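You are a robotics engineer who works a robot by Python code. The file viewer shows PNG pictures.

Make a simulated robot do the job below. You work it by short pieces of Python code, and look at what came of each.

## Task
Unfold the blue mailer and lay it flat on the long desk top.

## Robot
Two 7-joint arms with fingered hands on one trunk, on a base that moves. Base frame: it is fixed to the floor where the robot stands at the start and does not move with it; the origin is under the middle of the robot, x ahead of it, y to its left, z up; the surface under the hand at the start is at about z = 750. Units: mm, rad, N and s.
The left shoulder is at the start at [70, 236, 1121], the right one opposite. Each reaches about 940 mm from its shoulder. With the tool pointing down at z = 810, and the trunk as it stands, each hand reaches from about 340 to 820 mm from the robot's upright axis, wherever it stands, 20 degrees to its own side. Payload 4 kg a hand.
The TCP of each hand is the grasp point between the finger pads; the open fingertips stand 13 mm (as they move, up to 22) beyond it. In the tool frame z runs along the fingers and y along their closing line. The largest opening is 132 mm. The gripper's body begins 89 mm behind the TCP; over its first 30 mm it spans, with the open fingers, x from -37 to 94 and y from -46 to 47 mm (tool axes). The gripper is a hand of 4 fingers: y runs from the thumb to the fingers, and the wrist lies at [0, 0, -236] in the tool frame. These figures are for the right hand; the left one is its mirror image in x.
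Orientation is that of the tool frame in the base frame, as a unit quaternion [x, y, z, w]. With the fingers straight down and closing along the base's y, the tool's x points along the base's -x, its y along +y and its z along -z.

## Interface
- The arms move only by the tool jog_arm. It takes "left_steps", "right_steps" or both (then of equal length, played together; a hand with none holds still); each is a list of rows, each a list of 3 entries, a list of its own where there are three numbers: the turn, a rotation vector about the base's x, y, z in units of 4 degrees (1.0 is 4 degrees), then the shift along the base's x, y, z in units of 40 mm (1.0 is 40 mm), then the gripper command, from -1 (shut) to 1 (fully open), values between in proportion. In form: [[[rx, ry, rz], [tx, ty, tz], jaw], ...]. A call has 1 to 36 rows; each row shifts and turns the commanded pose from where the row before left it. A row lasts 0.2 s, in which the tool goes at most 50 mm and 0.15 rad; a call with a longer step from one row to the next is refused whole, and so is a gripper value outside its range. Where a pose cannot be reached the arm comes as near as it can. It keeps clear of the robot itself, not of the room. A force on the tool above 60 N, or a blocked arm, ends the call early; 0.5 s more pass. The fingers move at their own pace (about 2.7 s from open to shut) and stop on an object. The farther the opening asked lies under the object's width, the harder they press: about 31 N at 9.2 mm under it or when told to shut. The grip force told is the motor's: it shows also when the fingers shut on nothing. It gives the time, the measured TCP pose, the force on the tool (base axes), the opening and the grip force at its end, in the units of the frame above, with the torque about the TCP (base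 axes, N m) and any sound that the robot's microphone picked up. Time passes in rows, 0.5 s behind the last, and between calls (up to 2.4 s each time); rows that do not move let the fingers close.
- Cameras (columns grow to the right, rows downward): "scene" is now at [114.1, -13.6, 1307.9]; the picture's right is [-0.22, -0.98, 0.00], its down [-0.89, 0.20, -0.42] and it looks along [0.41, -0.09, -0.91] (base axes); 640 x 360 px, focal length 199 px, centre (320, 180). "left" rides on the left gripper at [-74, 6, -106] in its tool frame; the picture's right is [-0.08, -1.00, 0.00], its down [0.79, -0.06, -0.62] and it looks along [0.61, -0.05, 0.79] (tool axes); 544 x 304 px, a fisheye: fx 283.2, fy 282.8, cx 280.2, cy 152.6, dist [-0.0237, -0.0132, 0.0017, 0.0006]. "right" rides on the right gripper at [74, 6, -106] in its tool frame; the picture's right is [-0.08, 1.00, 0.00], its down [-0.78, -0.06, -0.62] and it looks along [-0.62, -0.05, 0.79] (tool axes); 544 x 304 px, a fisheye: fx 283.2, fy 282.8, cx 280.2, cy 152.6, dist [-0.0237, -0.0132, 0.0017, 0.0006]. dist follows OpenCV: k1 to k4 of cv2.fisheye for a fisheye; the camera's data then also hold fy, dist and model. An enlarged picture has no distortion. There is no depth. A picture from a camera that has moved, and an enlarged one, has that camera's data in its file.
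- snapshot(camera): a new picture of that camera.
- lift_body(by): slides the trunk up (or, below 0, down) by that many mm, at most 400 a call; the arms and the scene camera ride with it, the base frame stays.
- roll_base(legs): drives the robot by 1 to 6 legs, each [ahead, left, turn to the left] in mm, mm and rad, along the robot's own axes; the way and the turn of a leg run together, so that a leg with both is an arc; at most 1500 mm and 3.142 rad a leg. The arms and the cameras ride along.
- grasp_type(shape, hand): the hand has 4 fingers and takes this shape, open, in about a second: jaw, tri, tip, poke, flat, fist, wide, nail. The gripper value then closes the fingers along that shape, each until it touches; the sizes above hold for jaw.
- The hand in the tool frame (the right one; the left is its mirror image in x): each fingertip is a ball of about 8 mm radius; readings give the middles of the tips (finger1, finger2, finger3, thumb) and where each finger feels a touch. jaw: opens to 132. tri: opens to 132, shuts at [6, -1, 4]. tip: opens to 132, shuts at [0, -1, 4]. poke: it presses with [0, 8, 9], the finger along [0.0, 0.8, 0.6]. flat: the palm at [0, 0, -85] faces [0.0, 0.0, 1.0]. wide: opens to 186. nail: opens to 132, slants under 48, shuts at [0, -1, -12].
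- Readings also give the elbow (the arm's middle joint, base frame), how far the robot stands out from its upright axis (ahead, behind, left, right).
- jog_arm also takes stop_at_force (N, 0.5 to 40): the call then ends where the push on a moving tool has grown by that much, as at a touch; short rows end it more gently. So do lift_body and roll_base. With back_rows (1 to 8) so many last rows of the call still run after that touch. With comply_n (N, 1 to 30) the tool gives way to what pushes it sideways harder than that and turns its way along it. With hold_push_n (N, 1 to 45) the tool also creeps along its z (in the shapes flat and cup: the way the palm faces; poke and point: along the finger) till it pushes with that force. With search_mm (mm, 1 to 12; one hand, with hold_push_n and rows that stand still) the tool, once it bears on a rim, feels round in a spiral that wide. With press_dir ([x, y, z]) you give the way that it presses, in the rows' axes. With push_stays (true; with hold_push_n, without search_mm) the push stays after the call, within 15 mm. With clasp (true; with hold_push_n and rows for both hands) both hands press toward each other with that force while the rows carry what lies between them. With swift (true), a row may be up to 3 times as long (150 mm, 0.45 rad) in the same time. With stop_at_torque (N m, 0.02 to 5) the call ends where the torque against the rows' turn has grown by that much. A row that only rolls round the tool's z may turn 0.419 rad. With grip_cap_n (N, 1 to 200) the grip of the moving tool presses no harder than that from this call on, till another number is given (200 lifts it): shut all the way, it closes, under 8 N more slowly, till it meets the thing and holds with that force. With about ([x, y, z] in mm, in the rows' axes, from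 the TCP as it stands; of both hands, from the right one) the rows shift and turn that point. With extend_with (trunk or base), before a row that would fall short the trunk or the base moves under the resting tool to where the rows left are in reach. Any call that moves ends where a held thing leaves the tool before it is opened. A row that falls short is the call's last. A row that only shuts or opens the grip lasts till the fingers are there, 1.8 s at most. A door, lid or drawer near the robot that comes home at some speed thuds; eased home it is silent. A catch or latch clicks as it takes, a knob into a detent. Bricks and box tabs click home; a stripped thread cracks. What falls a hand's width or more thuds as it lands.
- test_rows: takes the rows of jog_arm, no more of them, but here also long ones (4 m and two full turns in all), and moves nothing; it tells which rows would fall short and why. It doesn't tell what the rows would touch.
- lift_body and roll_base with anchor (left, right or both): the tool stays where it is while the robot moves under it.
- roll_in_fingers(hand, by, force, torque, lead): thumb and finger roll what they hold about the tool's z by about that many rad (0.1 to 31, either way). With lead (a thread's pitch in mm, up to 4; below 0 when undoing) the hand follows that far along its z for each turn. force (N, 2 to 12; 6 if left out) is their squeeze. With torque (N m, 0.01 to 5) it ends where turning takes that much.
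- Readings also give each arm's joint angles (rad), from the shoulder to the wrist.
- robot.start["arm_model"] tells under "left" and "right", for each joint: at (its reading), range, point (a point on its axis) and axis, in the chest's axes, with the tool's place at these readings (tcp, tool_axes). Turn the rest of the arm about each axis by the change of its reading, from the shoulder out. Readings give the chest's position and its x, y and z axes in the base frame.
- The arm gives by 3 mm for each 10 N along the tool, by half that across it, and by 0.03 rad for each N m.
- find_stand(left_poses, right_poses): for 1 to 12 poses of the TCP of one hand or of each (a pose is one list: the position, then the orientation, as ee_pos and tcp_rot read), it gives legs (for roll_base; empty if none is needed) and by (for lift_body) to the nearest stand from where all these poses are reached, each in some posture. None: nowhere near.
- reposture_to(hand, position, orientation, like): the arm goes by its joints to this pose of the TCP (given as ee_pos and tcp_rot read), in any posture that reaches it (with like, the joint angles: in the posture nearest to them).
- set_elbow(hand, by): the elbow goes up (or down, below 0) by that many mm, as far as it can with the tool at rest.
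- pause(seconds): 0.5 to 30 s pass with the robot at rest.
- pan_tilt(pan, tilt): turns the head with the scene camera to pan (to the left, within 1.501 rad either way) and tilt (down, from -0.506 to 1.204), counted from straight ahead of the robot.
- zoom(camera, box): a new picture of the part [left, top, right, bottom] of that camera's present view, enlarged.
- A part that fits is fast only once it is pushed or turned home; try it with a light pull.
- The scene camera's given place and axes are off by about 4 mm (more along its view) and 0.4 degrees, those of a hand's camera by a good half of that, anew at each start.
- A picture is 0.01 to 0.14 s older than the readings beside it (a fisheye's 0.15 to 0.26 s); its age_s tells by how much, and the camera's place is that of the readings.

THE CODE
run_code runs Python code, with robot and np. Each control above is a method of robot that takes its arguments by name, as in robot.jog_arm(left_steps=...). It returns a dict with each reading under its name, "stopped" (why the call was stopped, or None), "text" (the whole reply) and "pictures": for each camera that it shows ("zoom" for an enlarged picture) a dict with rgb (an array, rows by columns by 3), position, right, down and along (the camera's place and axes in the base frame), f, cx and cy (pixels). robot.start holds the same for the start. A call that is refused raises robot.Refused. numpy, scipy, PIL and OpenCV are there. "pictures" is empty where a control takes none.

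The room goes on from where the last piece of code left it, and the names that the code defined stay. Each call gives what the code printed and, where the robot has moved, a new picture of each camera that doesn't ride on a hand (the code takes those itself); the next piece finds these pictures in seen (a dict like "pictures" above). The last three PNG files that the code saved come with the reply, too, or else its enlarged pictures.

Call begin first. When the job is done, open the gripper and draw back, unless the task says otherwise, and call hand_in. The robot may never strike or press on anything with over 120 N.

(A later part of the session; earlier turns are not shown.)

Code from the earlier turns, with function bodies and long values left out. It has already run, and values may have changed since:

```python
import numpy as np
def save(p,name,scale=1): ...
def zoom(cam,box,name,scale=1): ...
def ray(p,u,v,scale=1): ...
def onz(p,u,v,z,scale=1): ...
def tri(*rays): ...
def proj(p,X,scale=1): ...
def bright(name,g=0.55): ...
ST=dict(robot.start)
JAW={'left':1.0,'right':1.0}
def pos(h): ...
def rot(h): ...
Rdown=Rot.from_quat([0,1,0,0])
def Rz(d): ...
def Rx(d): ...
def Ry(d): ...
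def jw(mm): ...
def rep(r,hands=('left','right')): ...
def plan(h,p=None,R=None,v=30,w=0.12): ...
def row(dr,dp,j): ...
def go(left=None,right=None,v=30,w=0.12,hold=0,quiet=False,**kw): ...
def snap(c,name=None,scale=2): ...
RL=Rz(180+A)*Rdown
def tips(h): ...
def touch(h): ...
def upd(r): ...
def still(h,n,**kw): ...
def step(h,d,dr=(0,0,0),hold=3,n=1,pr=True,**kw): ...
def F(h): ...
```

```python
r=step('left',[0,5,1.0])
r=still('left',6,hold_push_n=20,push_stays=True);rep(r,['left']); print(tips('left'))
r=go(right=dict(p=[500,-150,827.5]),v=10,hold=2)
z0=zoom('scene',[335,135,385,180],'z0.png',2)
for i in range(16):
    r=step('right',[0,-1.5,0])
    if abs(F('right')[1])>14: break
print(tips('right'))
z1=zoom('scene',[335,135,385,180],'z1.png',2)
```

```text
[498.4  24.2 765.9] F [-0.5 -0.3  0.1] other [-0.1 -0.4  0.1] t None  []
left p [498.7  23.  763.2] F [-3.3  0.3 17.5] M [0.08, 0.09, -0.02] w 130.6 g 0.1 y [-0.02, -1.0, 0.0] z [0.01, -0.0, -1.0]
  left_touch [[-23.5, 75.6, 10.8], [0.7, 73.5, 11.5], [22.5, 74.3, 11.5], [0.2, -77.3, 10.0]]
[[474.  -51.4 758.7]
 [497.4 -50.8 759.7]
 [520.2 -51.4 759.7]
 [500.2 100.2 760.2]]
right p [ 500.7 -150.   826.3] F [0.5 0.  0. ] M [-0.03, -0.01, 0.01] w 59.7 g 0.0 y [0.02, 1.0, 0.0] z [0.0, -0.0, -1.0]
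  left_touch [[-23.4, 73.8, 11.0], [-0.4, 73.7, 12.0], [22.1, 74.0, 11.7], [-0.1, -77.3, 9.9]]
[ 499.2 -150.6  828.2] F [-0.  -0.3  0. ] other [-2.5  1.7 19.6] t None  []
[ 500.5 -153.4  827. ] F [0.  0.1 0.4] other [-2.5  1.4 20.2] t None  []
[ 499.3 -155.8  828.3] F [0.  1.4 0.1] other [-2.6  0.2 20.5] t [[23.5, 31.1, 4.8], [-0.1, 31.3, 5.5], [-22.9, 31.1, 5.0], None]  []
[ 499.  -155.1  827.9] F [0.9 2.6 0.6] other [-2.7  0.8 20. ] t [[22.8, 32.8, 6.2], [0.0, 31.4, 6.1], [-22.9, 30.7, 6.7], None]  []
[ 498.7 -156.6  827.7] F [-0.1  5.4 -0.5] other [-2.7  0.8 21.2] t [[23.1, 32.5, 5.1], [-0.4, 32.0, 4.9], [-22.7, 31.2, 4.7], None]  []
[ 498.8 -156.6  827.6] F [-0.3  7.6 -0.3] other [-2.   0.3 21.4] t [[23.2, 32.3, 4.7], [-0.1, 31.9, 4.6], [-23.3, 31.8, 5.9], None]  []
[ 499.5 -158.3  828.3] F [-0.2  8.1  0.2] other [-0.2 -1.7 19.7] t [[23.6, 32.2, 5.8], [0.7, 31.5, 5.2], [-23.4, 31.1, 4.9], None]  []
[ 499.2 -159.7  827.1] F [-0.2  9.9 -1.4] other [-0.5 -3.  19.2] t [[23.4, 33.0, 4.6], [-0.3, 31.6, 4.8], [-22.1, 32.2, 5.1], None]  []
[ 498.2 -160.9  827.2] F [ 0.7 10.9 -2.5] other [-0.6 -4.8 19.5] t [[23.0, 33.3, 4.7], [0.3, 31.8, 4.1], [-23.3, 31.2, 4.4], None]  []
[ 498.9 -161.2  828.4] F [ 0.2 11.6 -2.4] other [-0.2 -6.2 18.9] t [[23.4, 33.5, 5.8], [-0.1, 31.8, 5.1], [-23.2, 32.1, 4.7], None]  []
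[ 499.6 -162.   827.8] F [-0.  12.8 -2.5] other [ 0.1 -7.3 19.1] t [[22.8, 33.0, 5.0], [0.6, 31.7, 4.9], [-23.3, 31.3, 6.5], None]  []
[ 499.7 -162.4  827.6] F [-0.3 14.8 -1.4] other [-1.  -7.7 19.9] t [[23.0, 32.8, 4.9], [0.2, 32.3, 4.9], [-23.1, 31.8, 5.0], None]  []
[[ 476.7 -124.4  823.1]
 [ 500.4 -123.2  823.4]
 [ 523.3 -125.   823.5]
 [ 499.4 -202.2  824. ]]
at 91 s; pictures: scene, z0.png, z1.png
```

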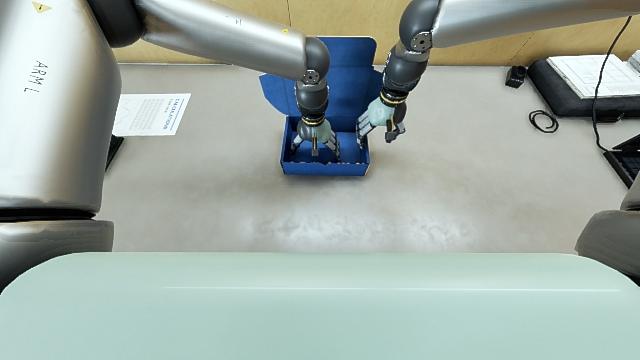

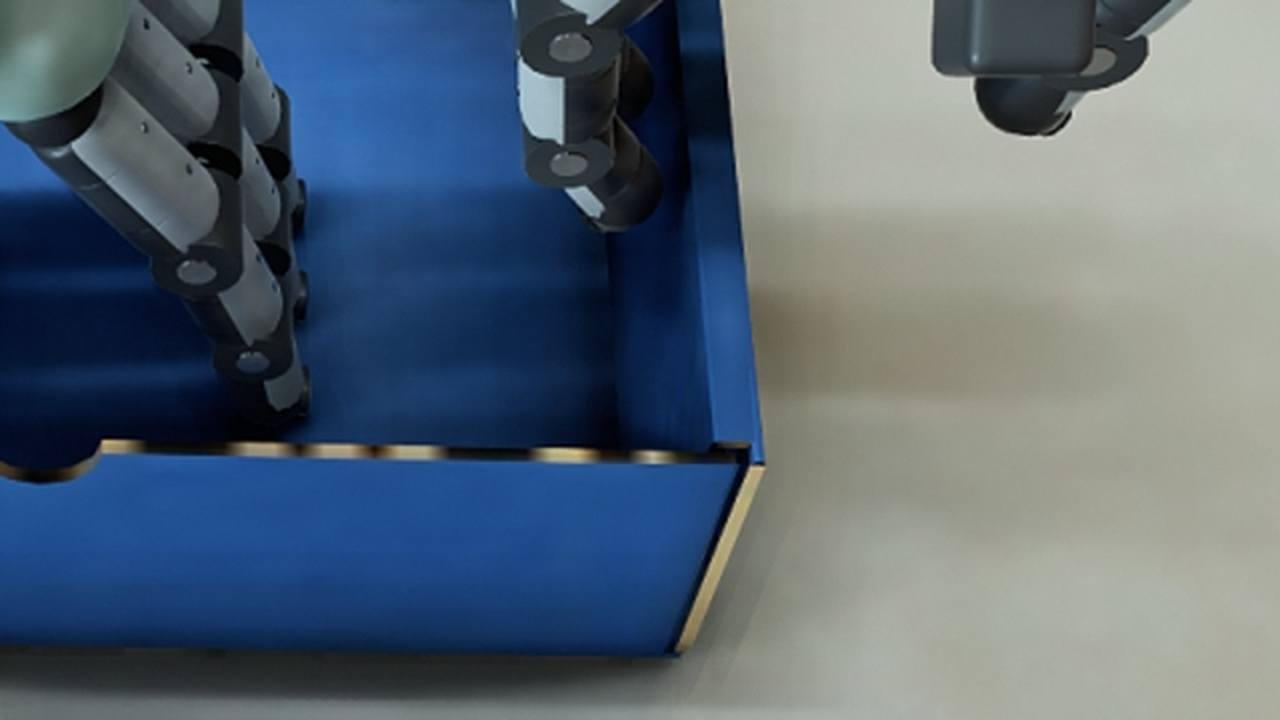

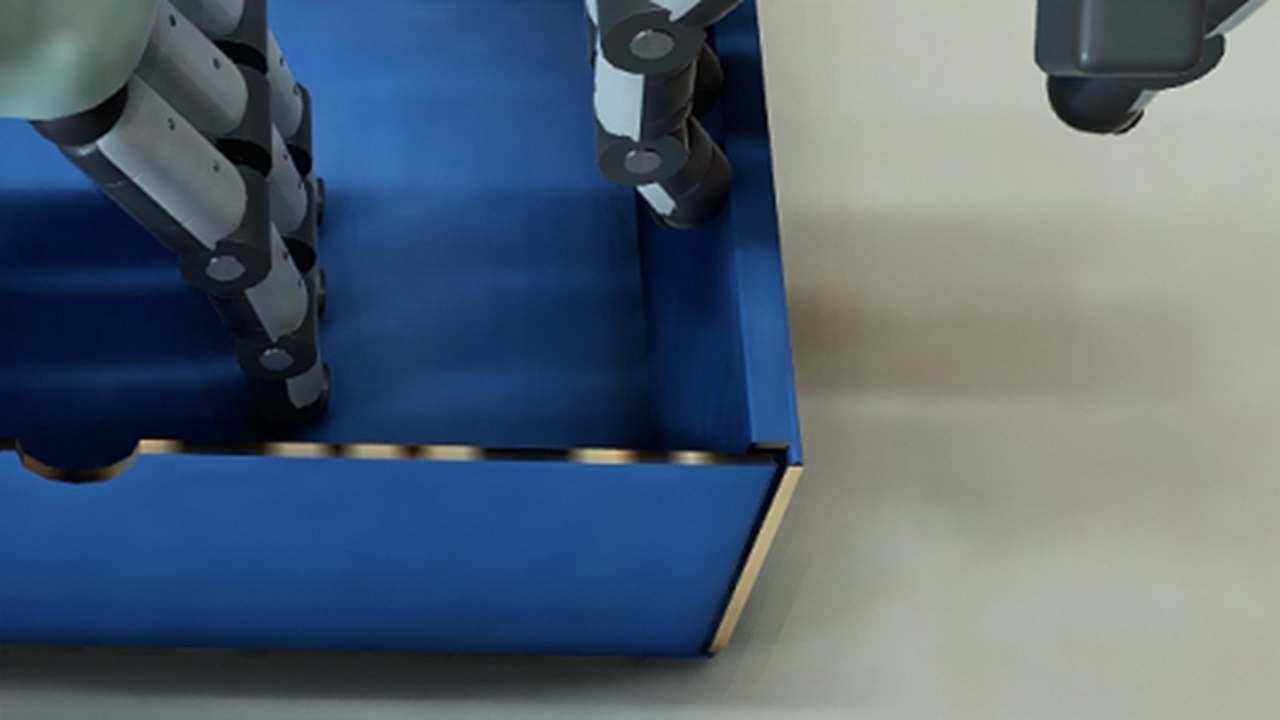

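```python
for i in range(4):
    r=step('right',[0,-1.5,0.5])
    if abs(F('right')[1])>21 or abs(F('right')[1])<10: break
z0=zoom('scene',[335,135,385,180],'z0.png',2)
for i in range(3):
    r=step('right',[0,-0.5,1.2])
    if abs(F('right')[1])>24 or abs(F('right')[1])<10: break
print(tips('right'))
z1=zoom('scene',[335,135,385,180],'z1.png',2)
print(r['text'])
```

```text
[ 500.8 -164.1  828.3] F [-0.2 14.8 -3. ] other [-0.3 -9.8 19.1] t [[22.5, 32.9, 4.9], [-0.2, 32.0, 4.6], [-22.7, 31.9, 4.7], None]  []
[ 498.7 -165.4  827.8] F [ 0.9 16.3 -3. ] other [-0.3 -9.9 20. ] t [[22.9, 32.4, 5.1], [0.2, 31.5, 5.5], [-23.1, 31.9, 5.1], None]  []
[ 499.6 -167.2  828.9] F [-0.1 16.  -4.3] other [ -0.3 -11.8  20.1] t [[22.5, 33.3, 6.3], [-0.4, 32.0, 5.6], [-22.7, 31.7, 6.3], None]  []
[ 498.9 -168.2  830.5] F [ 0.4 18.4 -5. ] other [ -0.6 -12.6  21.2] t [[23.5, 33.2, 6.0], [0.8, 34.1, 7.2], [-23.0, 33.5, 7.5], None]  []
[ 498.9 -170.7  834.3] F [ 0.8 15.9  1.7] other [ -1.1 -12.5  19.4] t [[24.3, 35.2, 11.7], [0.8, 33.5, 10.1], [-22.9, 32.9, 9.1], None]  []
[ 500.1 -172.5  835.1] F [ 0.3 10.1  8. ] other [ -0.5 -12.4  19.2] t [[22.6, 36.3, 11.2], [0.2, 36.1, 10.7], [-21.7, 35.9, 11.5], None]  []
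[ 499.  -174.   836.6] F [-1.2  7.4  6.2] other [ -1.1 -11.6  18.7] t [[24.3, 38.3, 14.2], [1.0, 37.0, 10.6], [-23.5, 35.7, 10.9], None]  []
[[ 476.8 -135.6  831.6]
 [ 499.1 -135.8  831.5]
 [ 522.7 -137.   832.7]
 [ 498.7 -213.7  832.6]]
clock: 99.3
left_ee_pos: [498.2, 16.8, 764.2]
left_tcp_rot: [1.0, -0.011, 0.004, 0.004]
left_contact_force: [-1.4, -11.9, 18.5]
left_mean force: [-1.13, -11.64, 18.68]
left_still pressing with: 20
left_moment: [0.38, 0.03, 0.05]
left_gripper_width: 131.2
left_gripper_force: 0.0
left_shape: jaw
left_fingertips: [[-22.8, 74.0, 5.4], [0.4, 74.1, 6.0], [23.0, 74.4, 4.8], [0.4, -75.0, 4.2]]
left_touch: [[-22.9, 74.1, 12.6], [-0.3, 73.9, 11.7], [23.4, 74.2, 12.3], [-0.6, -81.0, 5.6]]
left_joint angles: [1.845, 0.161, -2.077, 1.696, -1.073, 0.204, 1.501]
left_elbow: [409.2, 264.0, 1201.7]
right_ee_pos: [499.0, -174.0, 836.6]
right_tcp_rot: [0.007, 1.0, 0.008, 0.004]
right_contact_force: [-1.2, 6.6, 6.4]
right_mean force: [-1.21, 7.43, 6.22]
right_moment: [0.35, -0.05, -0.03]
right_gripper_width: 59.7
right_gripper_force: 0.1
right_shape: jaw
right_fingertips: [[22.8, 38.0, 5.4], [0.5, 38.1, 5.7], [-23.1, 37.3, 4.7], [-0.2, -39.8, 3.4]]
right_touch: [[24.3, 38.3, 14.2], [1.0, 37.0, 10.6], [-23.5, 35.7, 10.9], -]
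right_joint angles: [2.101, 0.552, -2.208, 1.944, -1.082, 0.291, 1.339]
right_elbow: [345.7, -398.1, 1260.3]
right joints allow a turn about the tool's z of: [1.745, -4.363]
trunk travel left (down, up): [-600.0, 340.0]
robot x, y, heading: [-0.4, 0.9, -0.002]
stands out: [545.0, 288.0, 331.0, 477.0]
chest position: [1.7, -1.6, 1120.8]
chest axes: [[1.0, -0.0001, -0.0015], [0.0001, 1.0, 0.0011], [0.0015, -0.0011, 1.0]]
head pan, tilt: [0.002, 1.101]
at 99 s; pictures: scene, z0.png, z1.png
```

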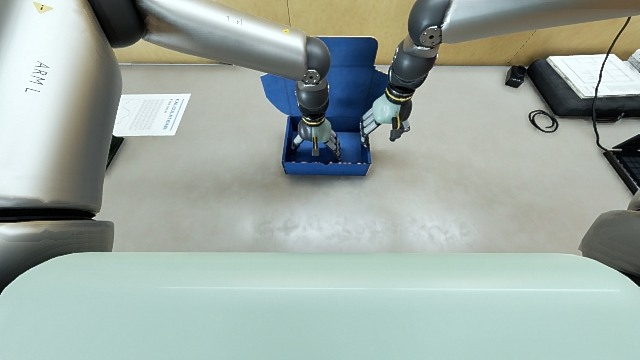

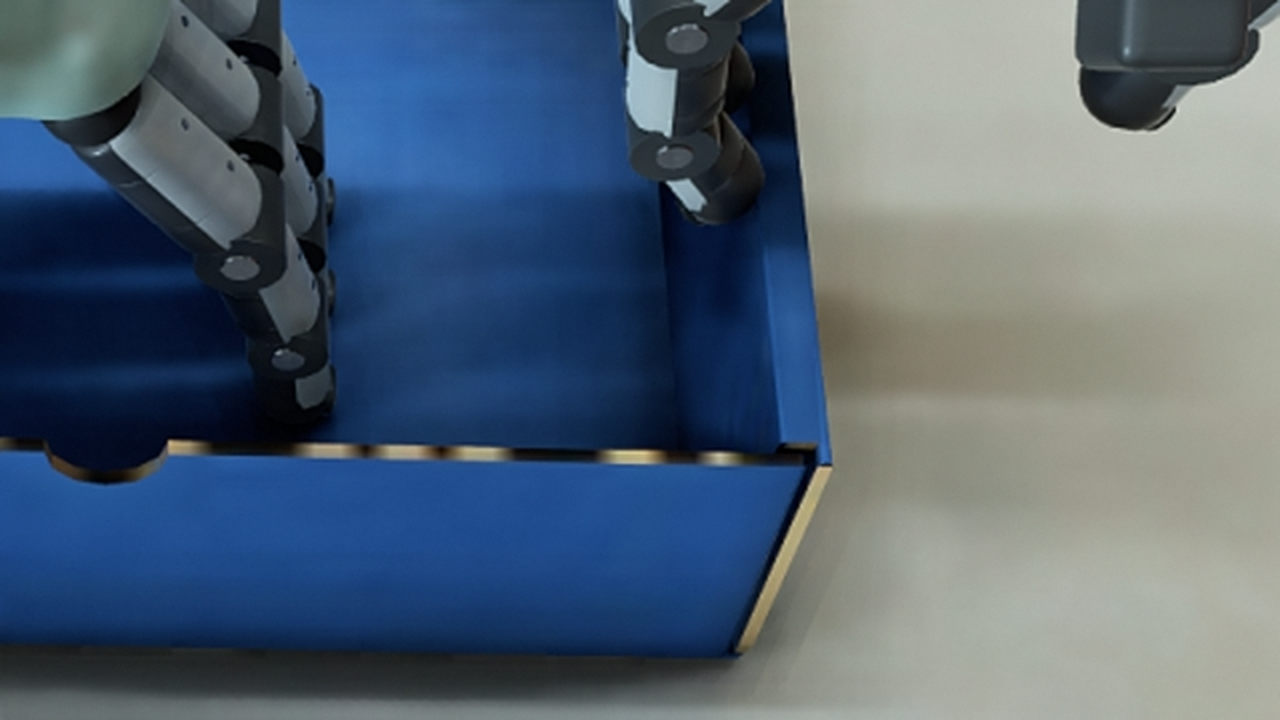

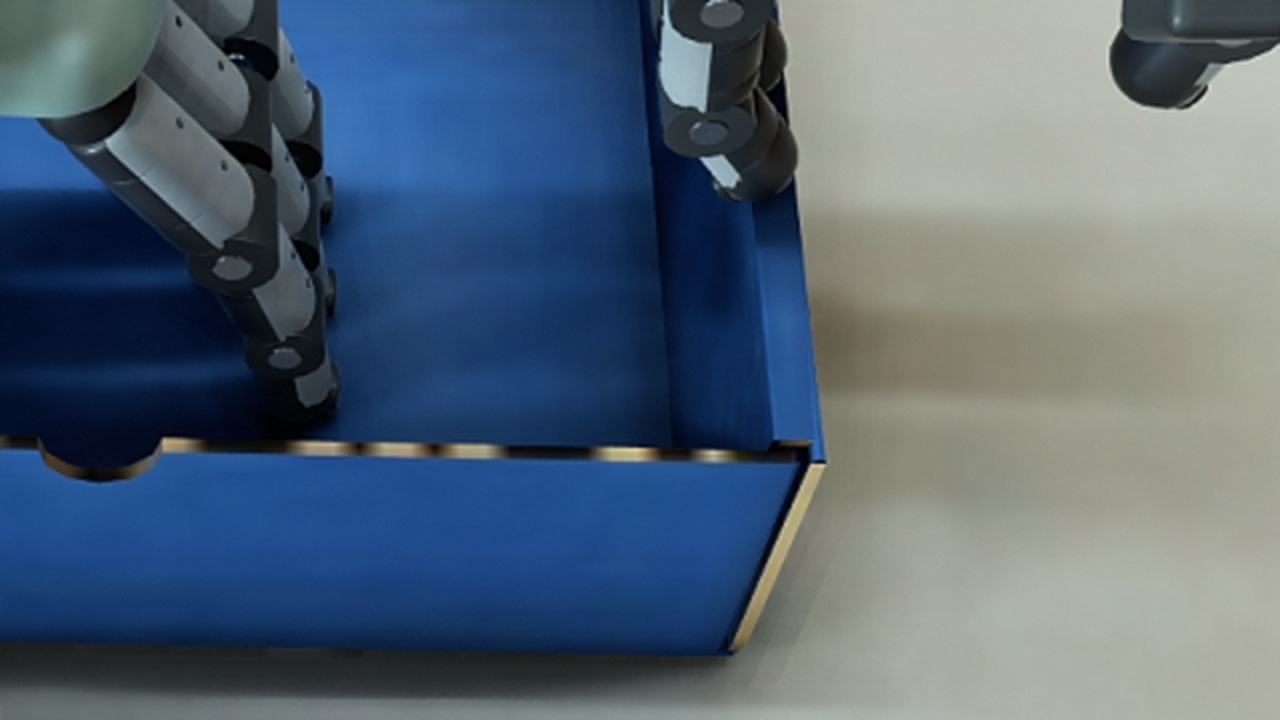

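```python
r=go(right=dict(d=[0,8,20]),v=8,quiet=True)
r=go(left=dict(d=[0,0,30]),v=8,quiet=True)
r=go(right=dict(p=[440,-300,950]),v=25)
r=go(left=dict(p=[470,20,900]),v=25)
# aim left camera at right inner wall: tool y along base x
Rv=Rz(90)*Rdown
r=go(left=dict(p=[490,-20,860],R=Rv),v=20,hold=2)
pl=snap('left','left.png'); bright('left.png',0.6)
print(pl['position'],pl['along'])
```

```text
right p [ 439.3 -298.1  950.7] F [ 0.  -0.2  0.2] M [-0.01, -0.02, 0.03] w 59.5 g 0.0 y [0.02, 1.0, -0.0] z [0.0, -0.0, -1.0]
left p [472.7  16.  900.2] F [ 0.3 -0.3 -0.2] M [-0.03, 0.0, -0.01] w 131.7 g 0.1 y [-0.02, -1.0, 0.01] z [0.01, -0.01, -1.0]
left p [486.6 -17.2 859.3] F [ 0.1 -0.1 -0.2] M [0.01, 0.01, -0.02] w 131.7 g 0.0 y [-1.0, 0.0, 0.01] z [-0.01, 0.01, -1.0]
[483.1  55.  967.4] [ 0.  -0.6 -0.8]
at 110 s; pictures: scene, left.png
```

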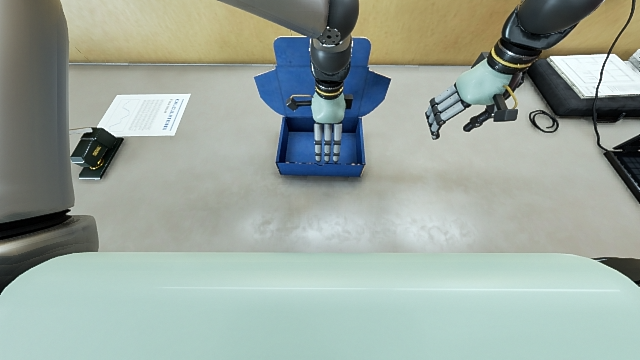

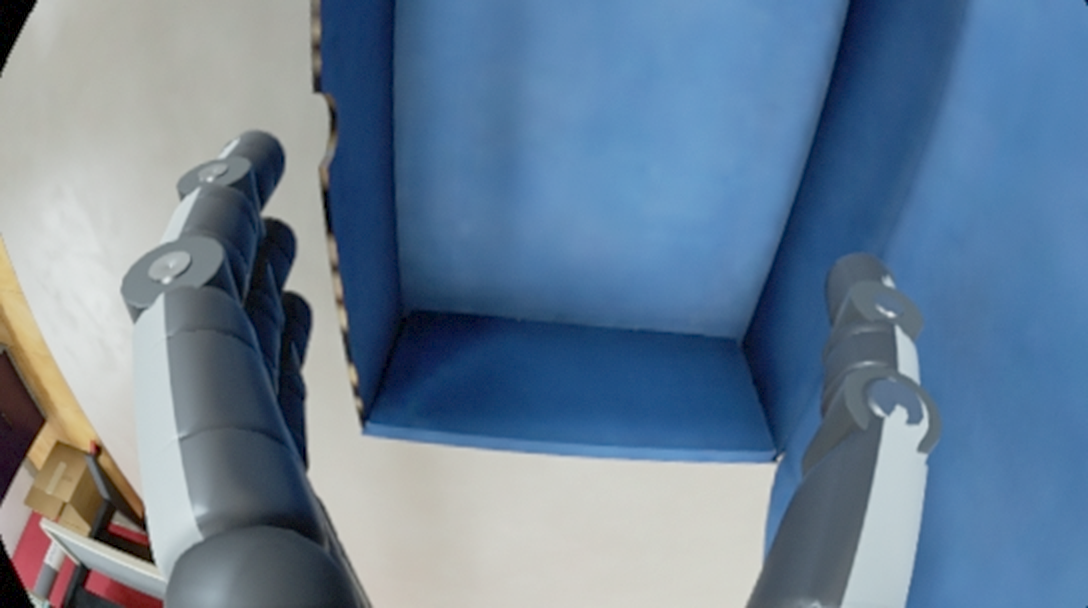

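```python
a=zoom('left',[175,135,265,225],'z1.png',2)
b=zoom('left',[310,145,400,235],'z2.png',2)
c=zoom('left',[240,120,330,210],'z3.png',2)
for n in ['z1.png','z2.png','z3.png']: bright(n,0.7)
```

```text
at 110 s; pictures: z1.png, z2.png, z3.png
```

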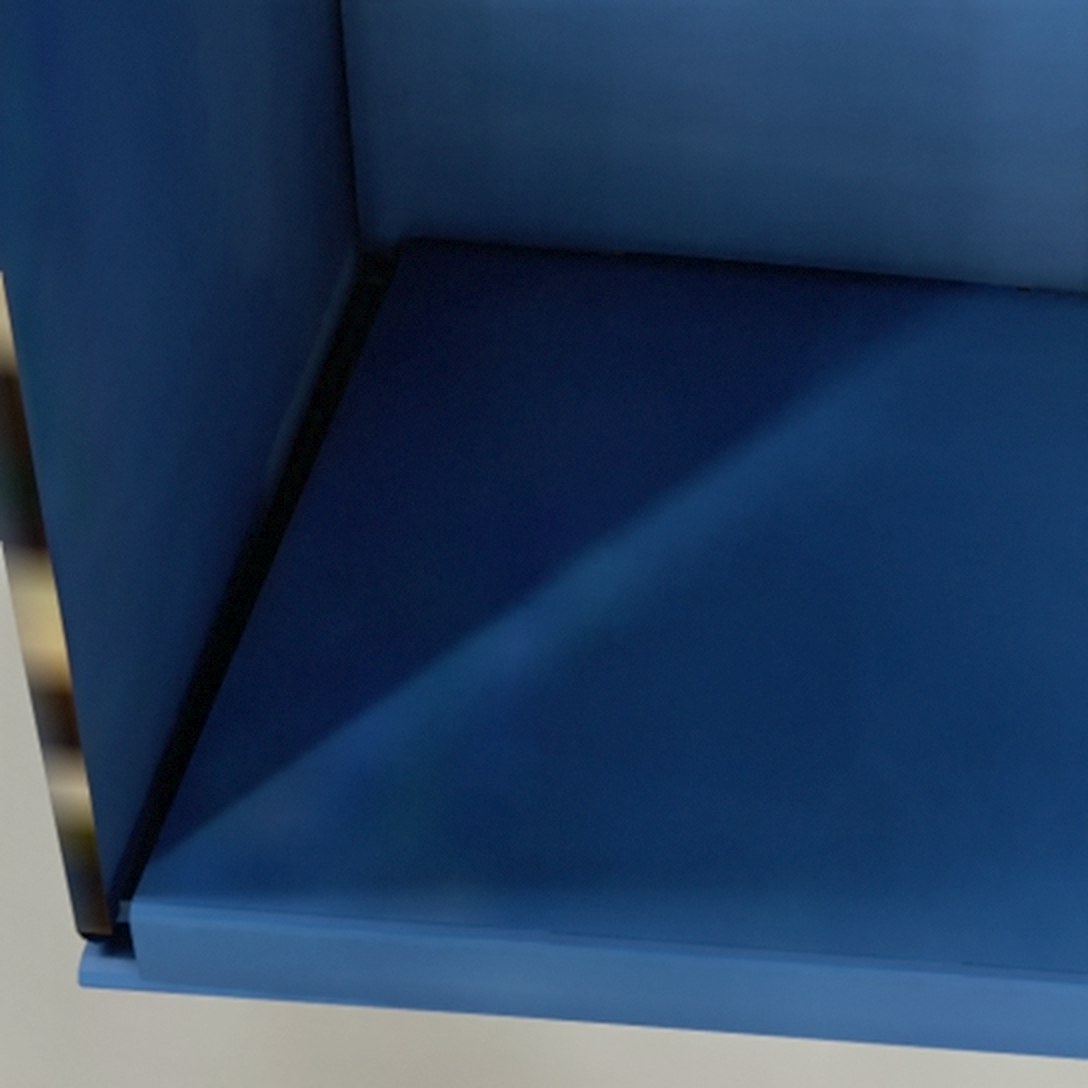

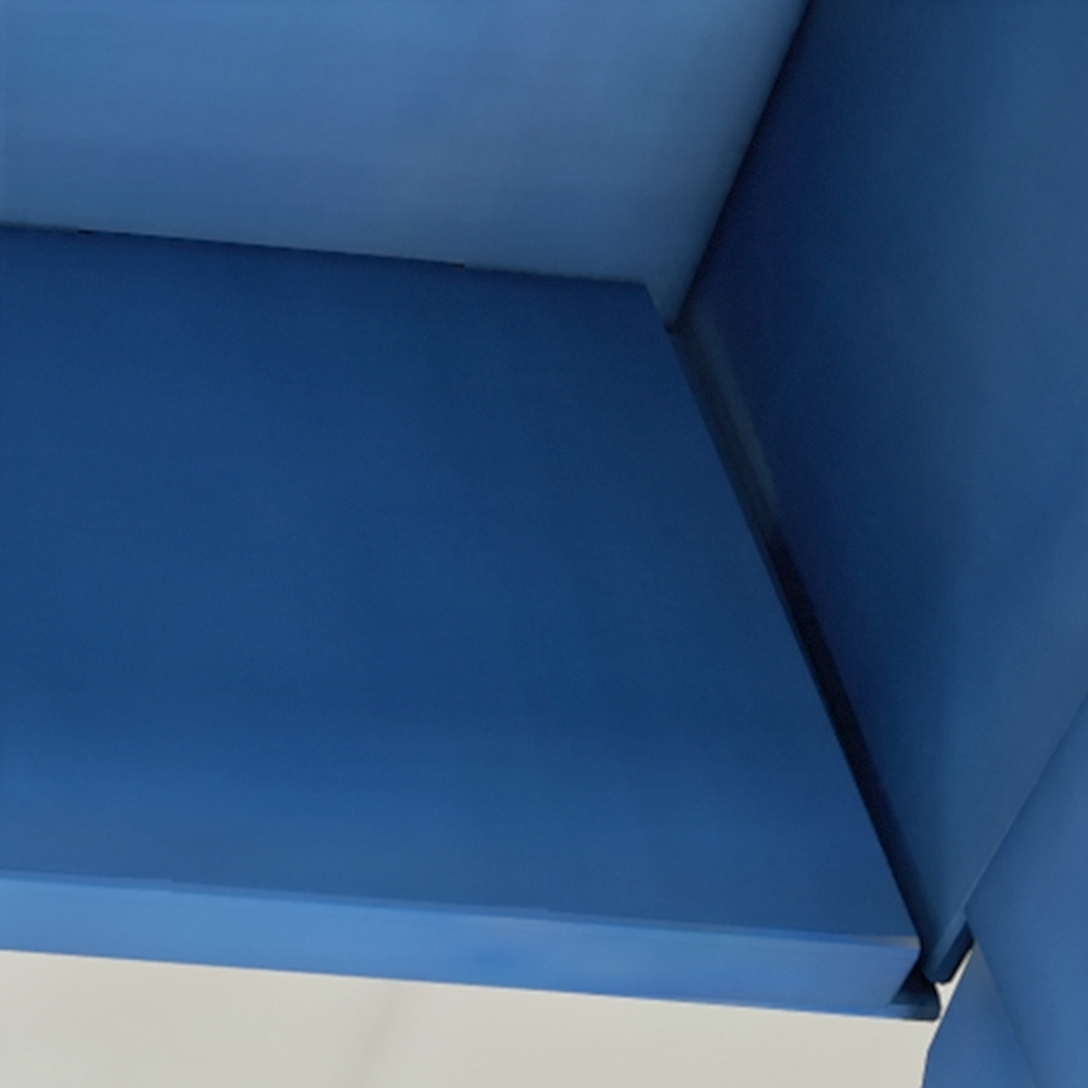

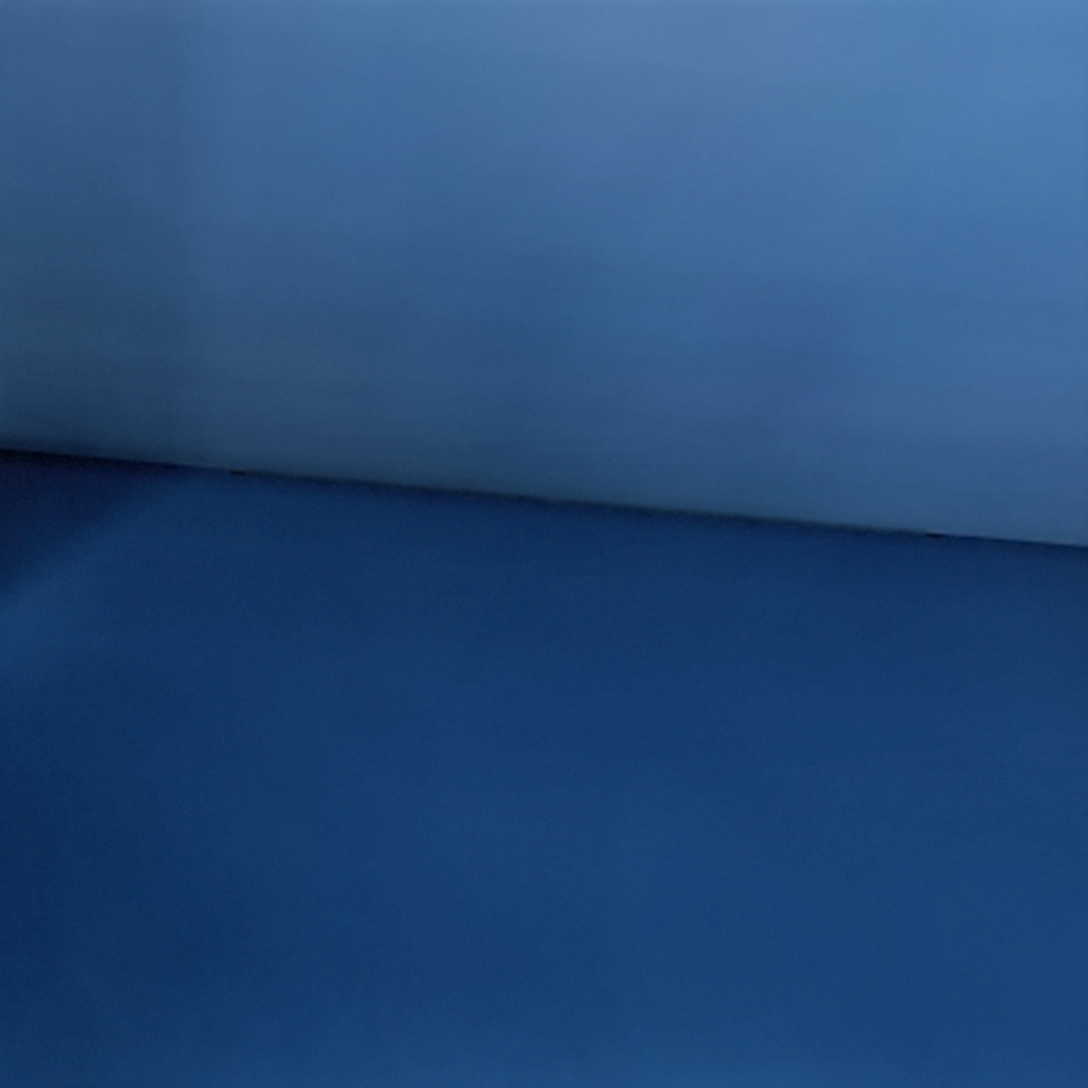

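```python
z1=zoom('scene',[260,100,400,185],'z1.png',2)
r=go(left=dict(p=[480,30,880],R=RL),v=20)
print(onz(a,80,986,825,2),onz(b,938,1018,825,2),onz(a,131,900,825,2),onz(b,920,938,825,2),onz(a,400,240,753,2),onz(b,646,283,753,2))
```

```text
left p [480.5  30.4 880.7] F [-0.2 -0.3  0.2] M [0.02, -0.02, -0.02] w 131.7 g 0.0 y [-0.02, -1.0, -0.01] z [0.0, 0.01, -1.0]
[ 413.3 -130.1  825. ] [ 596.1 -136.6  825. ] [ 418.2 -120.4  825. ] [ 591.4 -126.9  825. ] [ 421.2 -118.5  753. ] [ 587.7 -123.8  753. ]
at 113 s; pictures: scene, z1.png
```

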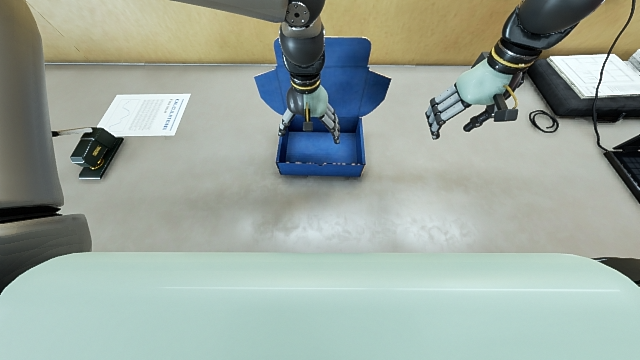

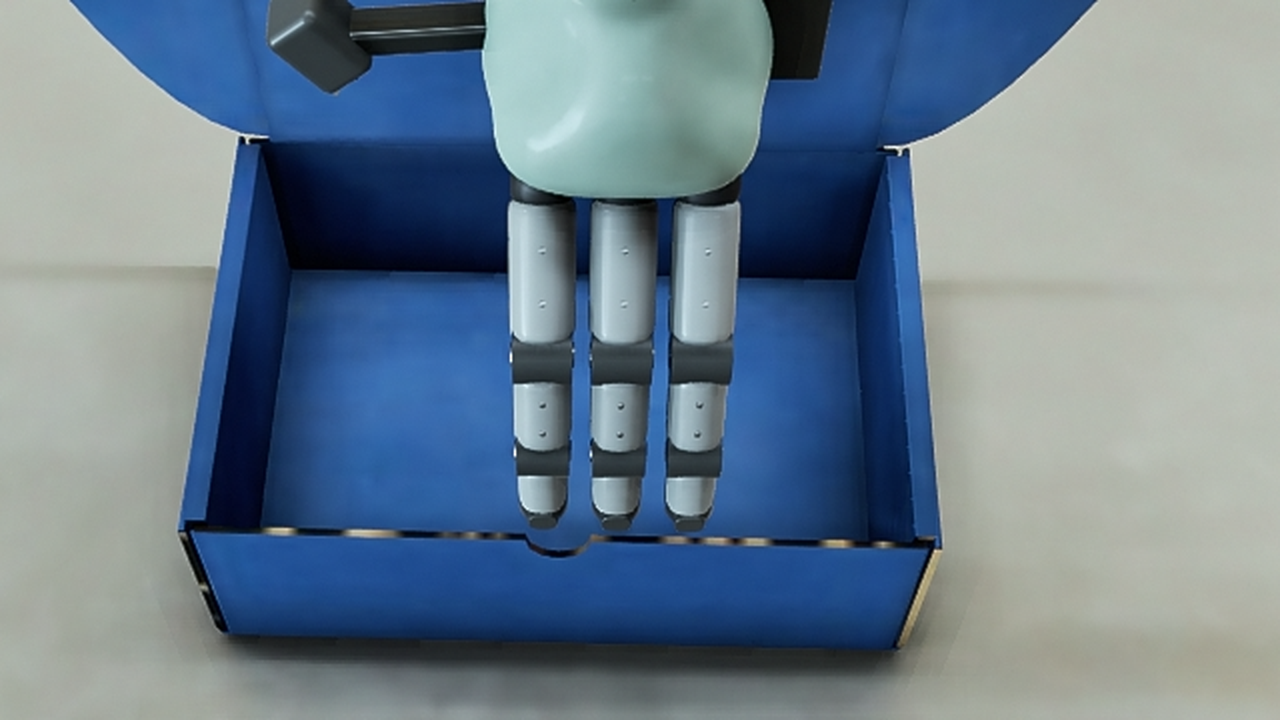

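```python
A=-2.0
RL=Rz(180+A)*Rdown; RR=Rz(A)*Rdown
r=go(left=dict(p=[500,18,800],R=RL),right=dict(p=[500,-135,880],R=RR,j=jw(40)),v=20,quiet=True)
r=go(left=dict(p=[500,18,772]),v=10,quiet=True)
r=go(left=dict(d=[0,0,-12]),v=2,stop_at_force=3)
r=still('left',6,hold_push_n=16,push_stays=True);rep(r,['left'])
r=go(right=dict(p=[500,-128.5,835],R=RR),v=10,hold=2)
r=go(right=dict(p=[500,-128.5,826]),v=5,hold=2)
r=go(right=dict(j=-1),hold=4,grip_cap_n=200)
print(tips('right'),ST['right_fingertips'])
z0=zoom('scene',[335,125,385,180],'z0.png',2)
pr=snap('right','right.png')
```

```text
STOPPED: stopped in row 6 (left hand): the force on the tool changed by as much as was asked; the commanded pose now lies on the row's line, as far along as the tool got
left p [501.1  16.6 764.5] F [1.1 0.1 1.4] M [-0.09, 0.01, 0.05] w 131.6 g 0.0 y [-0.03, -1.0, 0.0] z [-0.0, -0.0, -1.0]
  left_touch [None, [-0.1, 73.0, 13.2], [23.3, 74.3, 13.1], [0.5, -76.3, 11.2]]
left p [501.1  15.8 763. ] F [-0.3  0.7 16.3] M [-0.1, 0.06, 0.0] w 131.6 g 0.1 y [-0.03, -1.0, 0.01] z [-0.0, -0.01, -1.0]
  left_touch [[-23.3, 73.5, 10.9], [0.0, 73.6, 11.3], [22.6, 73.8, 11.2], [0.0, -76.7, 9.6]]
right p [ 501.5 -127.1  836. ] F [-0.3  0.3 -0.2] M [-0.02, 0.0, 0.0] w 39.6 g 0.1 y [0.03, 1.0, 0.0] z [-0.0, 0.0, -1.0]
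  left_touch [[-23.3, 73.9, 11.1], [-0.1, 74.2, 10.7], [23.0, 73.6, 10.9], [-0.5, -75.7, 11.5]]
right p [ 498.3 -130.8  823.7] F [ 0.1 -0.2  0.5] M [0.01, 0.01, 0.01] w 39.6 g 0.0 y [0.03, 1.0, 0.0] z [-0.0, 0.0, -1.0]
  left_touch [[-23.2, 74.4, 11.0], [0.0, 74.3, 10.9], [22.2, 74.1, 10.4], [0.1, -76.3, 10.8]]
right p [ 498.6 -129.5  824.4] F [0.7 2.1 0.6] M [0.13, -0.01, -0.01] w 9.7 g 31.3 y [0.03, 1.0, 0.01] z [-0.0, 0.01, -1.0]
  left_touch [[-22.7, 73.4, 10.6], [-0.7, 74.7, 11.4], [22.2, 73.7, 12.3], [-0.4, -75.3, 10.3]]
  right_touch [[23.2, 10.6, 3.2], [0.2, 10.8, 5.6], [-23.6, 11.0, 3.9], [0.1, 0.8, 1.3]]
[[ 476.3 -112.6  819.5]
 [ 499.  -113.6  819.5]
 [ 521.8 -114.6  820.4]
 [ 498.  -134.3  822.6]] [[22.8, 16.1, 5.1], [0.1, 15.9, 5.0], [-22.7, 15.7, 4.0], [0.4, -4.8, 1.8]]
at 128 s; pictures: scene, z0.png, right.png
```

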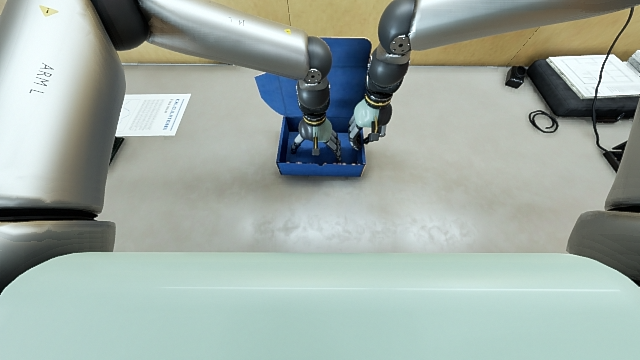

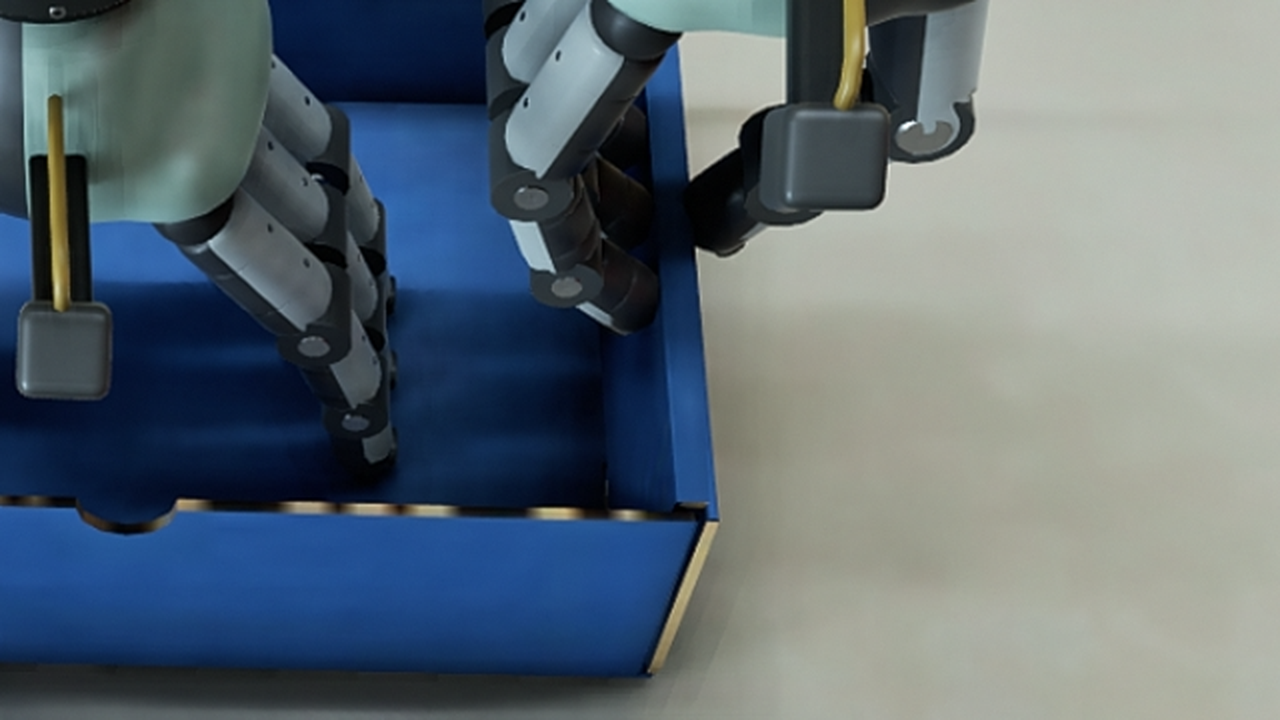

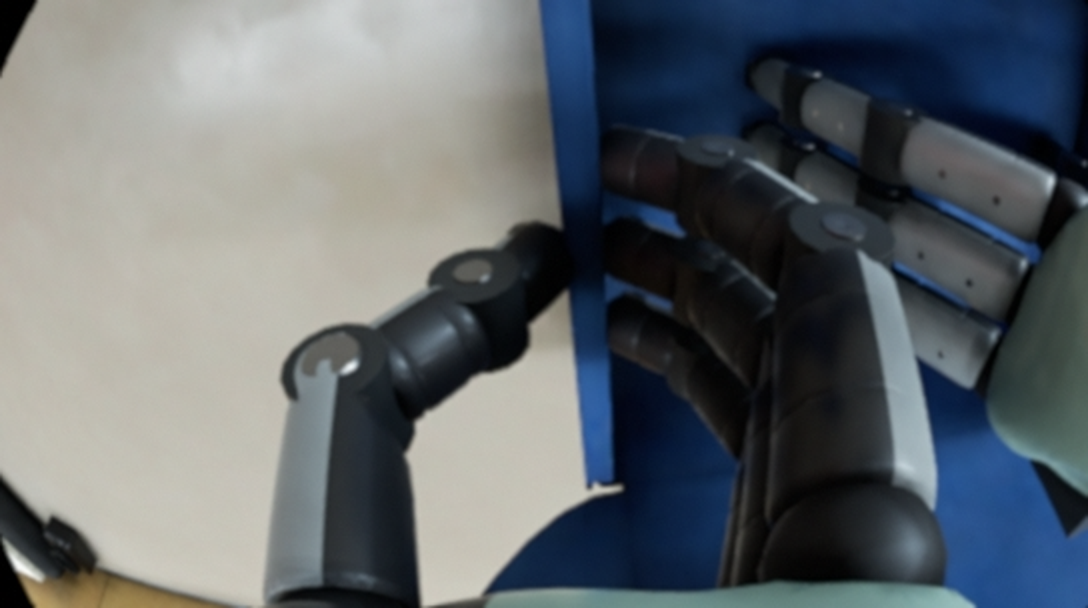

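```python
def info(h):
    print('  M',ST[h+'_moment'],'w',ST[h+'_gripper_width'],'g',ST[h+'_gripper_force'],'tips',tips(h)[[1,3]].round(1).tolist())
Xb=np.array([np.cos(np.radians(A)),np.sin(np.radians(A)),0]);Yb=np.array([-Xb[1],Xb[0],0])
for i in range(5):
    T=tips('right'); piv=(T[1]+T[3])/2 if T[1][2]<822 else T[1]
    r=step('right',[0,0,0],dr=Xb*4,hold=2,about=(piv-pos('right')).tolist()); info('right')
    if r['stopped']: break
z1=zoom('scene',[335,125,385,180],'z1.png',2)
pr=snap('right','right.png')
```

```text
[ 498.8 -130.2  823. ] F [-1.   2.7  0. ] other [-0.8  1.2 16.3] t [[23.5, 11.2, 4.5], [0.4, 11.9, 4.9], [-22.9, 11.4, 4.4], [-0.1, 1.0, 2.2]]  []
  M [0.04, 0.03, 0.0] w 9.8 g 30.4 tips [[499.3, -114.0, 819.1], [498.2, -134.8, 820.9]]
[ 499.  -130.4  822.6] F [-1.9  0.6 -0.2] other [-0.8  1.3 16.3] t [[23.7, 11.2, 3.3], [0.3, 10.7, 4.4], [-23.2, 10.9, 2.9], [-0.1, 1.5, 1.7]]  []
  M [-0.05, 0.04, 0.01] w 9.7 g 31.2 tips [[499.5, -114.0, 819.8], [498.4, -134.9, 820.2]]
[ 501.1 -131.5  822.8] F [-1.9  2.9 -0.1] other [-0.3 -0.1 16.1] t [[23.1, 10.7, 3.8], [-0.5, 10.9, 4.0], [-22.7, 11.0, 4.5], [-0.1, 1.0, 1.3]]  []
  M [-0.09, 0.0, 0.01] w 9.8 g 31.4 tips [[501.6, -114.9, 821.1], [500.5, -135.8, 820.1]]
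[ 501.2 -131.9  822.3] F [-1.5  2.  -0.4] other [-0.3  0.6 16.3] t [[23.4, 11.0, 4.7], [0.2, 11.7, 3.8], [-22.7, 11.4, 4.3], [-0.3, 1.6, 1.8]]  []
  M [-0.12, 0.05, 0.0] w 9.8 g 31.3 tips [[501.6, -115.2, 821.8], [501.0, -134.9, 820.0]]
[ 499.6 -132.1  821.7] F [-2.9 -0.1  0. ] other [ 0.6  1.9 15.6] t [[23.4, 10.4, 3.8], [-0.2, 11.3, 3.4], [-22.8, 12.3, 2.0], [0.3, 1.7, 3.1]]  []
  M [-0.21, 0.0, 0.03] w 9.8 g 31.3 tips [[500.1, -115.4, 822.3], [499.4, -134.9, 819.2]]
at 133 s; pictures: scene, z1.png, right.png
```

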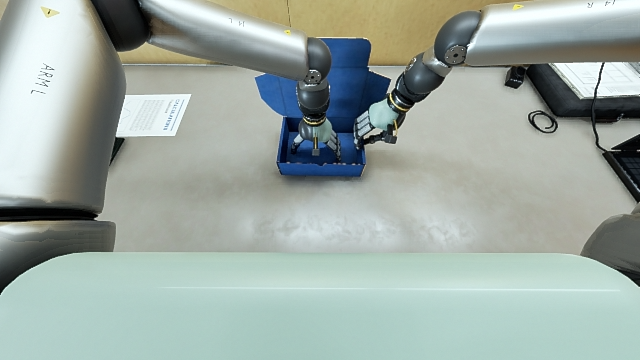

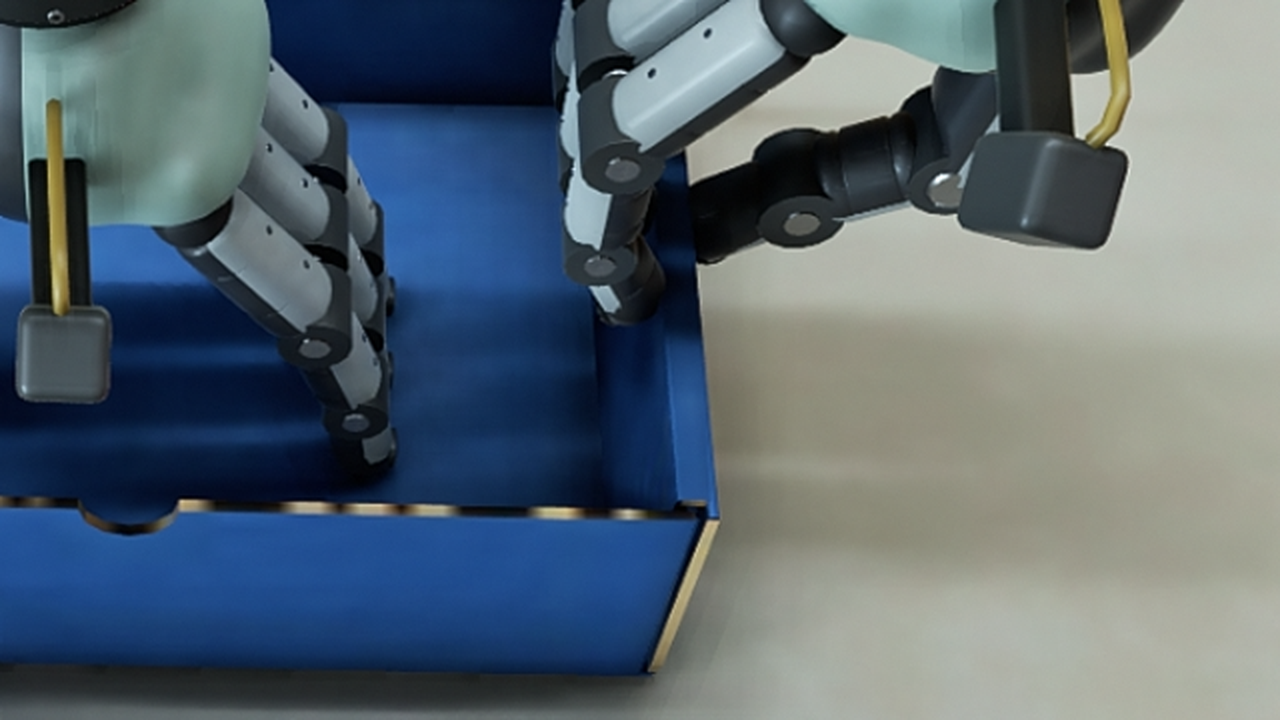

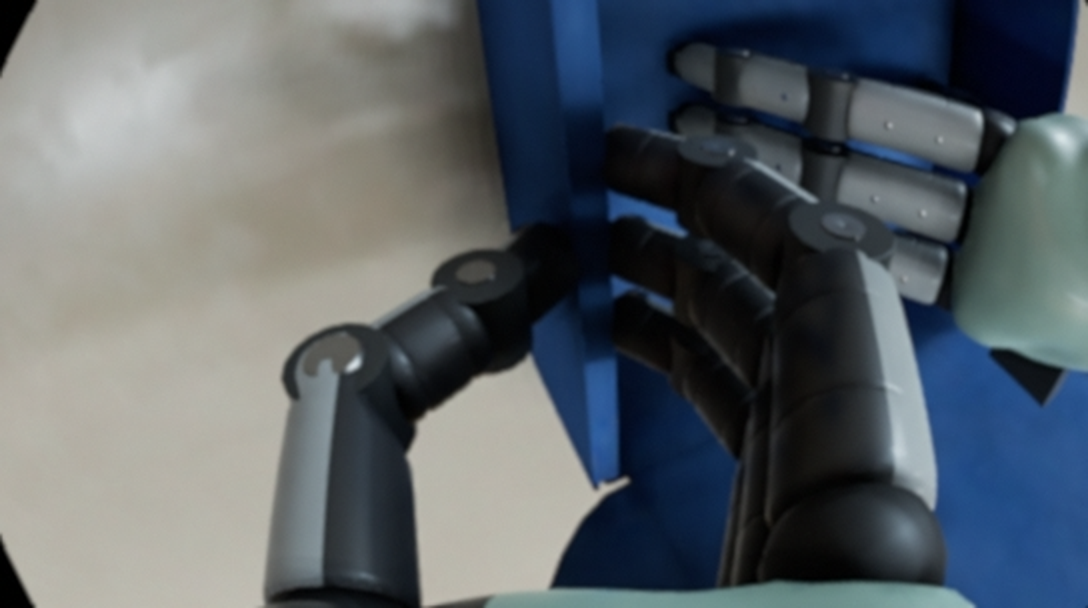

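```python
for i in range(4):
    T=tips('right'); piv=(T[1]+T[3])/2 if T[1][2]<823.5 else T[1]
    r=step('right',[0,0,0.3],dr=Xb*3,hold=2,about=(piv-pos('right')).tolist()); info('right')
    if i==1: z0=zoom('scene',[335,125,385,180],'z0.png',2)
    if r['stopped']: break
print(r['text'])
z1=zoom('scene',[335,125,385,180],'z1.png',2)
pr=snap('right','right.png')
```

```text
[ 499.7 -132.3  821.2] F [-3.   1.5 -0. ] other [ 0.1  0.9 16.3] t [[22.8, 12.1, 2.8], [0.7, 12.0, 3.8], [-22.8, 12.0, 2.5], [-0.1, 1.3, 2.7]]  []
  M [-0.25, 0.02, -0.02] w 9.9 g 31.0 tips [[500.1, -114.4, 821.9], [499.5, -135.0, 818.6]]
[ 499.9 -132.6  820.7] F [0.2 0.4 0.4] other [-0.1  2.  16.2] t [[22.9, 13.0, 2.9], [0.6, 12.2, 3.3], [-22.4, 11.2, 3.5], [0.7, 0.7, 3.0]]  []
  M [-0.27, 0.01, 0.06] w 9.8 g 31.0 tips [[500.4, -114.8, 822.3], [499.7, -135.2, 817.9]]
[ 499.7 -132.6  820.6] F [ 2.7 -0.9  0.2] other [-0.5  1.4 16.7] t [[22.7, 12.3, 4.2], [0.3, 12.2, 4.0], [-23.3, 12.1, 4.4], [-0.7, 1.0, 3.7]]  []
  M [-0.34, 0.02, -0.02] w 9.7 g 31.1 tips [[500.2, -114.9, 823.1], [499.5, -135.0, 817.7]]
[ 499.9 -132.   823.2] F [ 1.3 -1.4  4.3] other [ 0.1  1.7 15.2] t [[23.2, 9.5, 5.3], [0.6, 9.1, 4.2], [-22.8, 9.0, 5.2], [0.2, -0.8, 5.4]]  []
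  M [-0.03, -0.01, 0.01] w 8.4 g 31.2 tips [[500.4, -119.6, 828.0], [499.6, -135.9, 816.8]]
clock: 137.0
left_ee_pos: [501.7, 16.7, 763.9]
left_tcp_rot: [1.0, -0.017, 0.002, 0.004]
left_contact_force: [0.4, 1.5, 15.7]
left_mean force: [0.06, 1.74, 15.25]
left_still pressing with: 16
left_moment: [-0.17, 0.11, 0.02]
left_gripper_width: 131.6
left_gripper_force: 0.0
left_shape: jaw
left_fingertips: [[-23.2, 74.3, 5.4], [-0.3, 74.9, 4.9], [23.2, 73.6, 4.3], [-0.4, -76.4, 2.6]]
left_touch: [[-23.2, 73.7, 12.5], [-0.3, 74.1, 11.4], [22.8, 74.2, 12.0], [-0.3, -75.3, 11.9]]
left_joint angles: [1.829, 0.155, -2.066, 1.677, -1.086, 0.201, 1.473]
left_elbow: [410.3, 258.9, 1199.2]
right_ee_pos: [499.9, -132.0, 823.2]
right_tcp_rot: [0.017, 0.961, 0.274, 0.008]
right_contact_force: [1.6, -2.6, 6.8]
right_mean force: [1.34, -1.41, 4.27]
right_moment: [-0.03, -0.01, 0.01]
right_gripper_width: 8.4
right_gripper_force: 31.2
right_shape: jaw
right_fingertips: [[23.4, 12.3, 2.8], [-0.1, 13.1, 2.5], [-22.9, 13.3, 4.2], [0.2, -6.7, 3.4]]
right_touch: [[23.2, 9.5, 5.3], [0.6, 9.1, 4.2], [-22.8, 9.0, 5.2], [0.2, -0.8, 5.4]]
right_joint angles: [1.911, 0.904, -2.129, 1.981, -0.714, 0.318, 1.171]
right_elbow: [294.6, -494.2, 1185.5]
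right joints allow a turn about the tool's z of: [1.92, -4.189]
trunk travel left (down, up): [-602.0, 338.0]
robot x, y, heading: [-0.4, 0.9, -0.002]
stands out: [546.0, 288.0, 331.0, 574.0]
chest position: [2.3, -0.5, 1124.1]
chest axes: [[1.0, 0.0, -0.002], [0.0, 1.0, 0.0009], [0.002, -0.0009, 1.0]]
head pan, tilt: [0.002, 1.101]
at 137 s; pictures: scene, z0.png, z1.png, right.png
```

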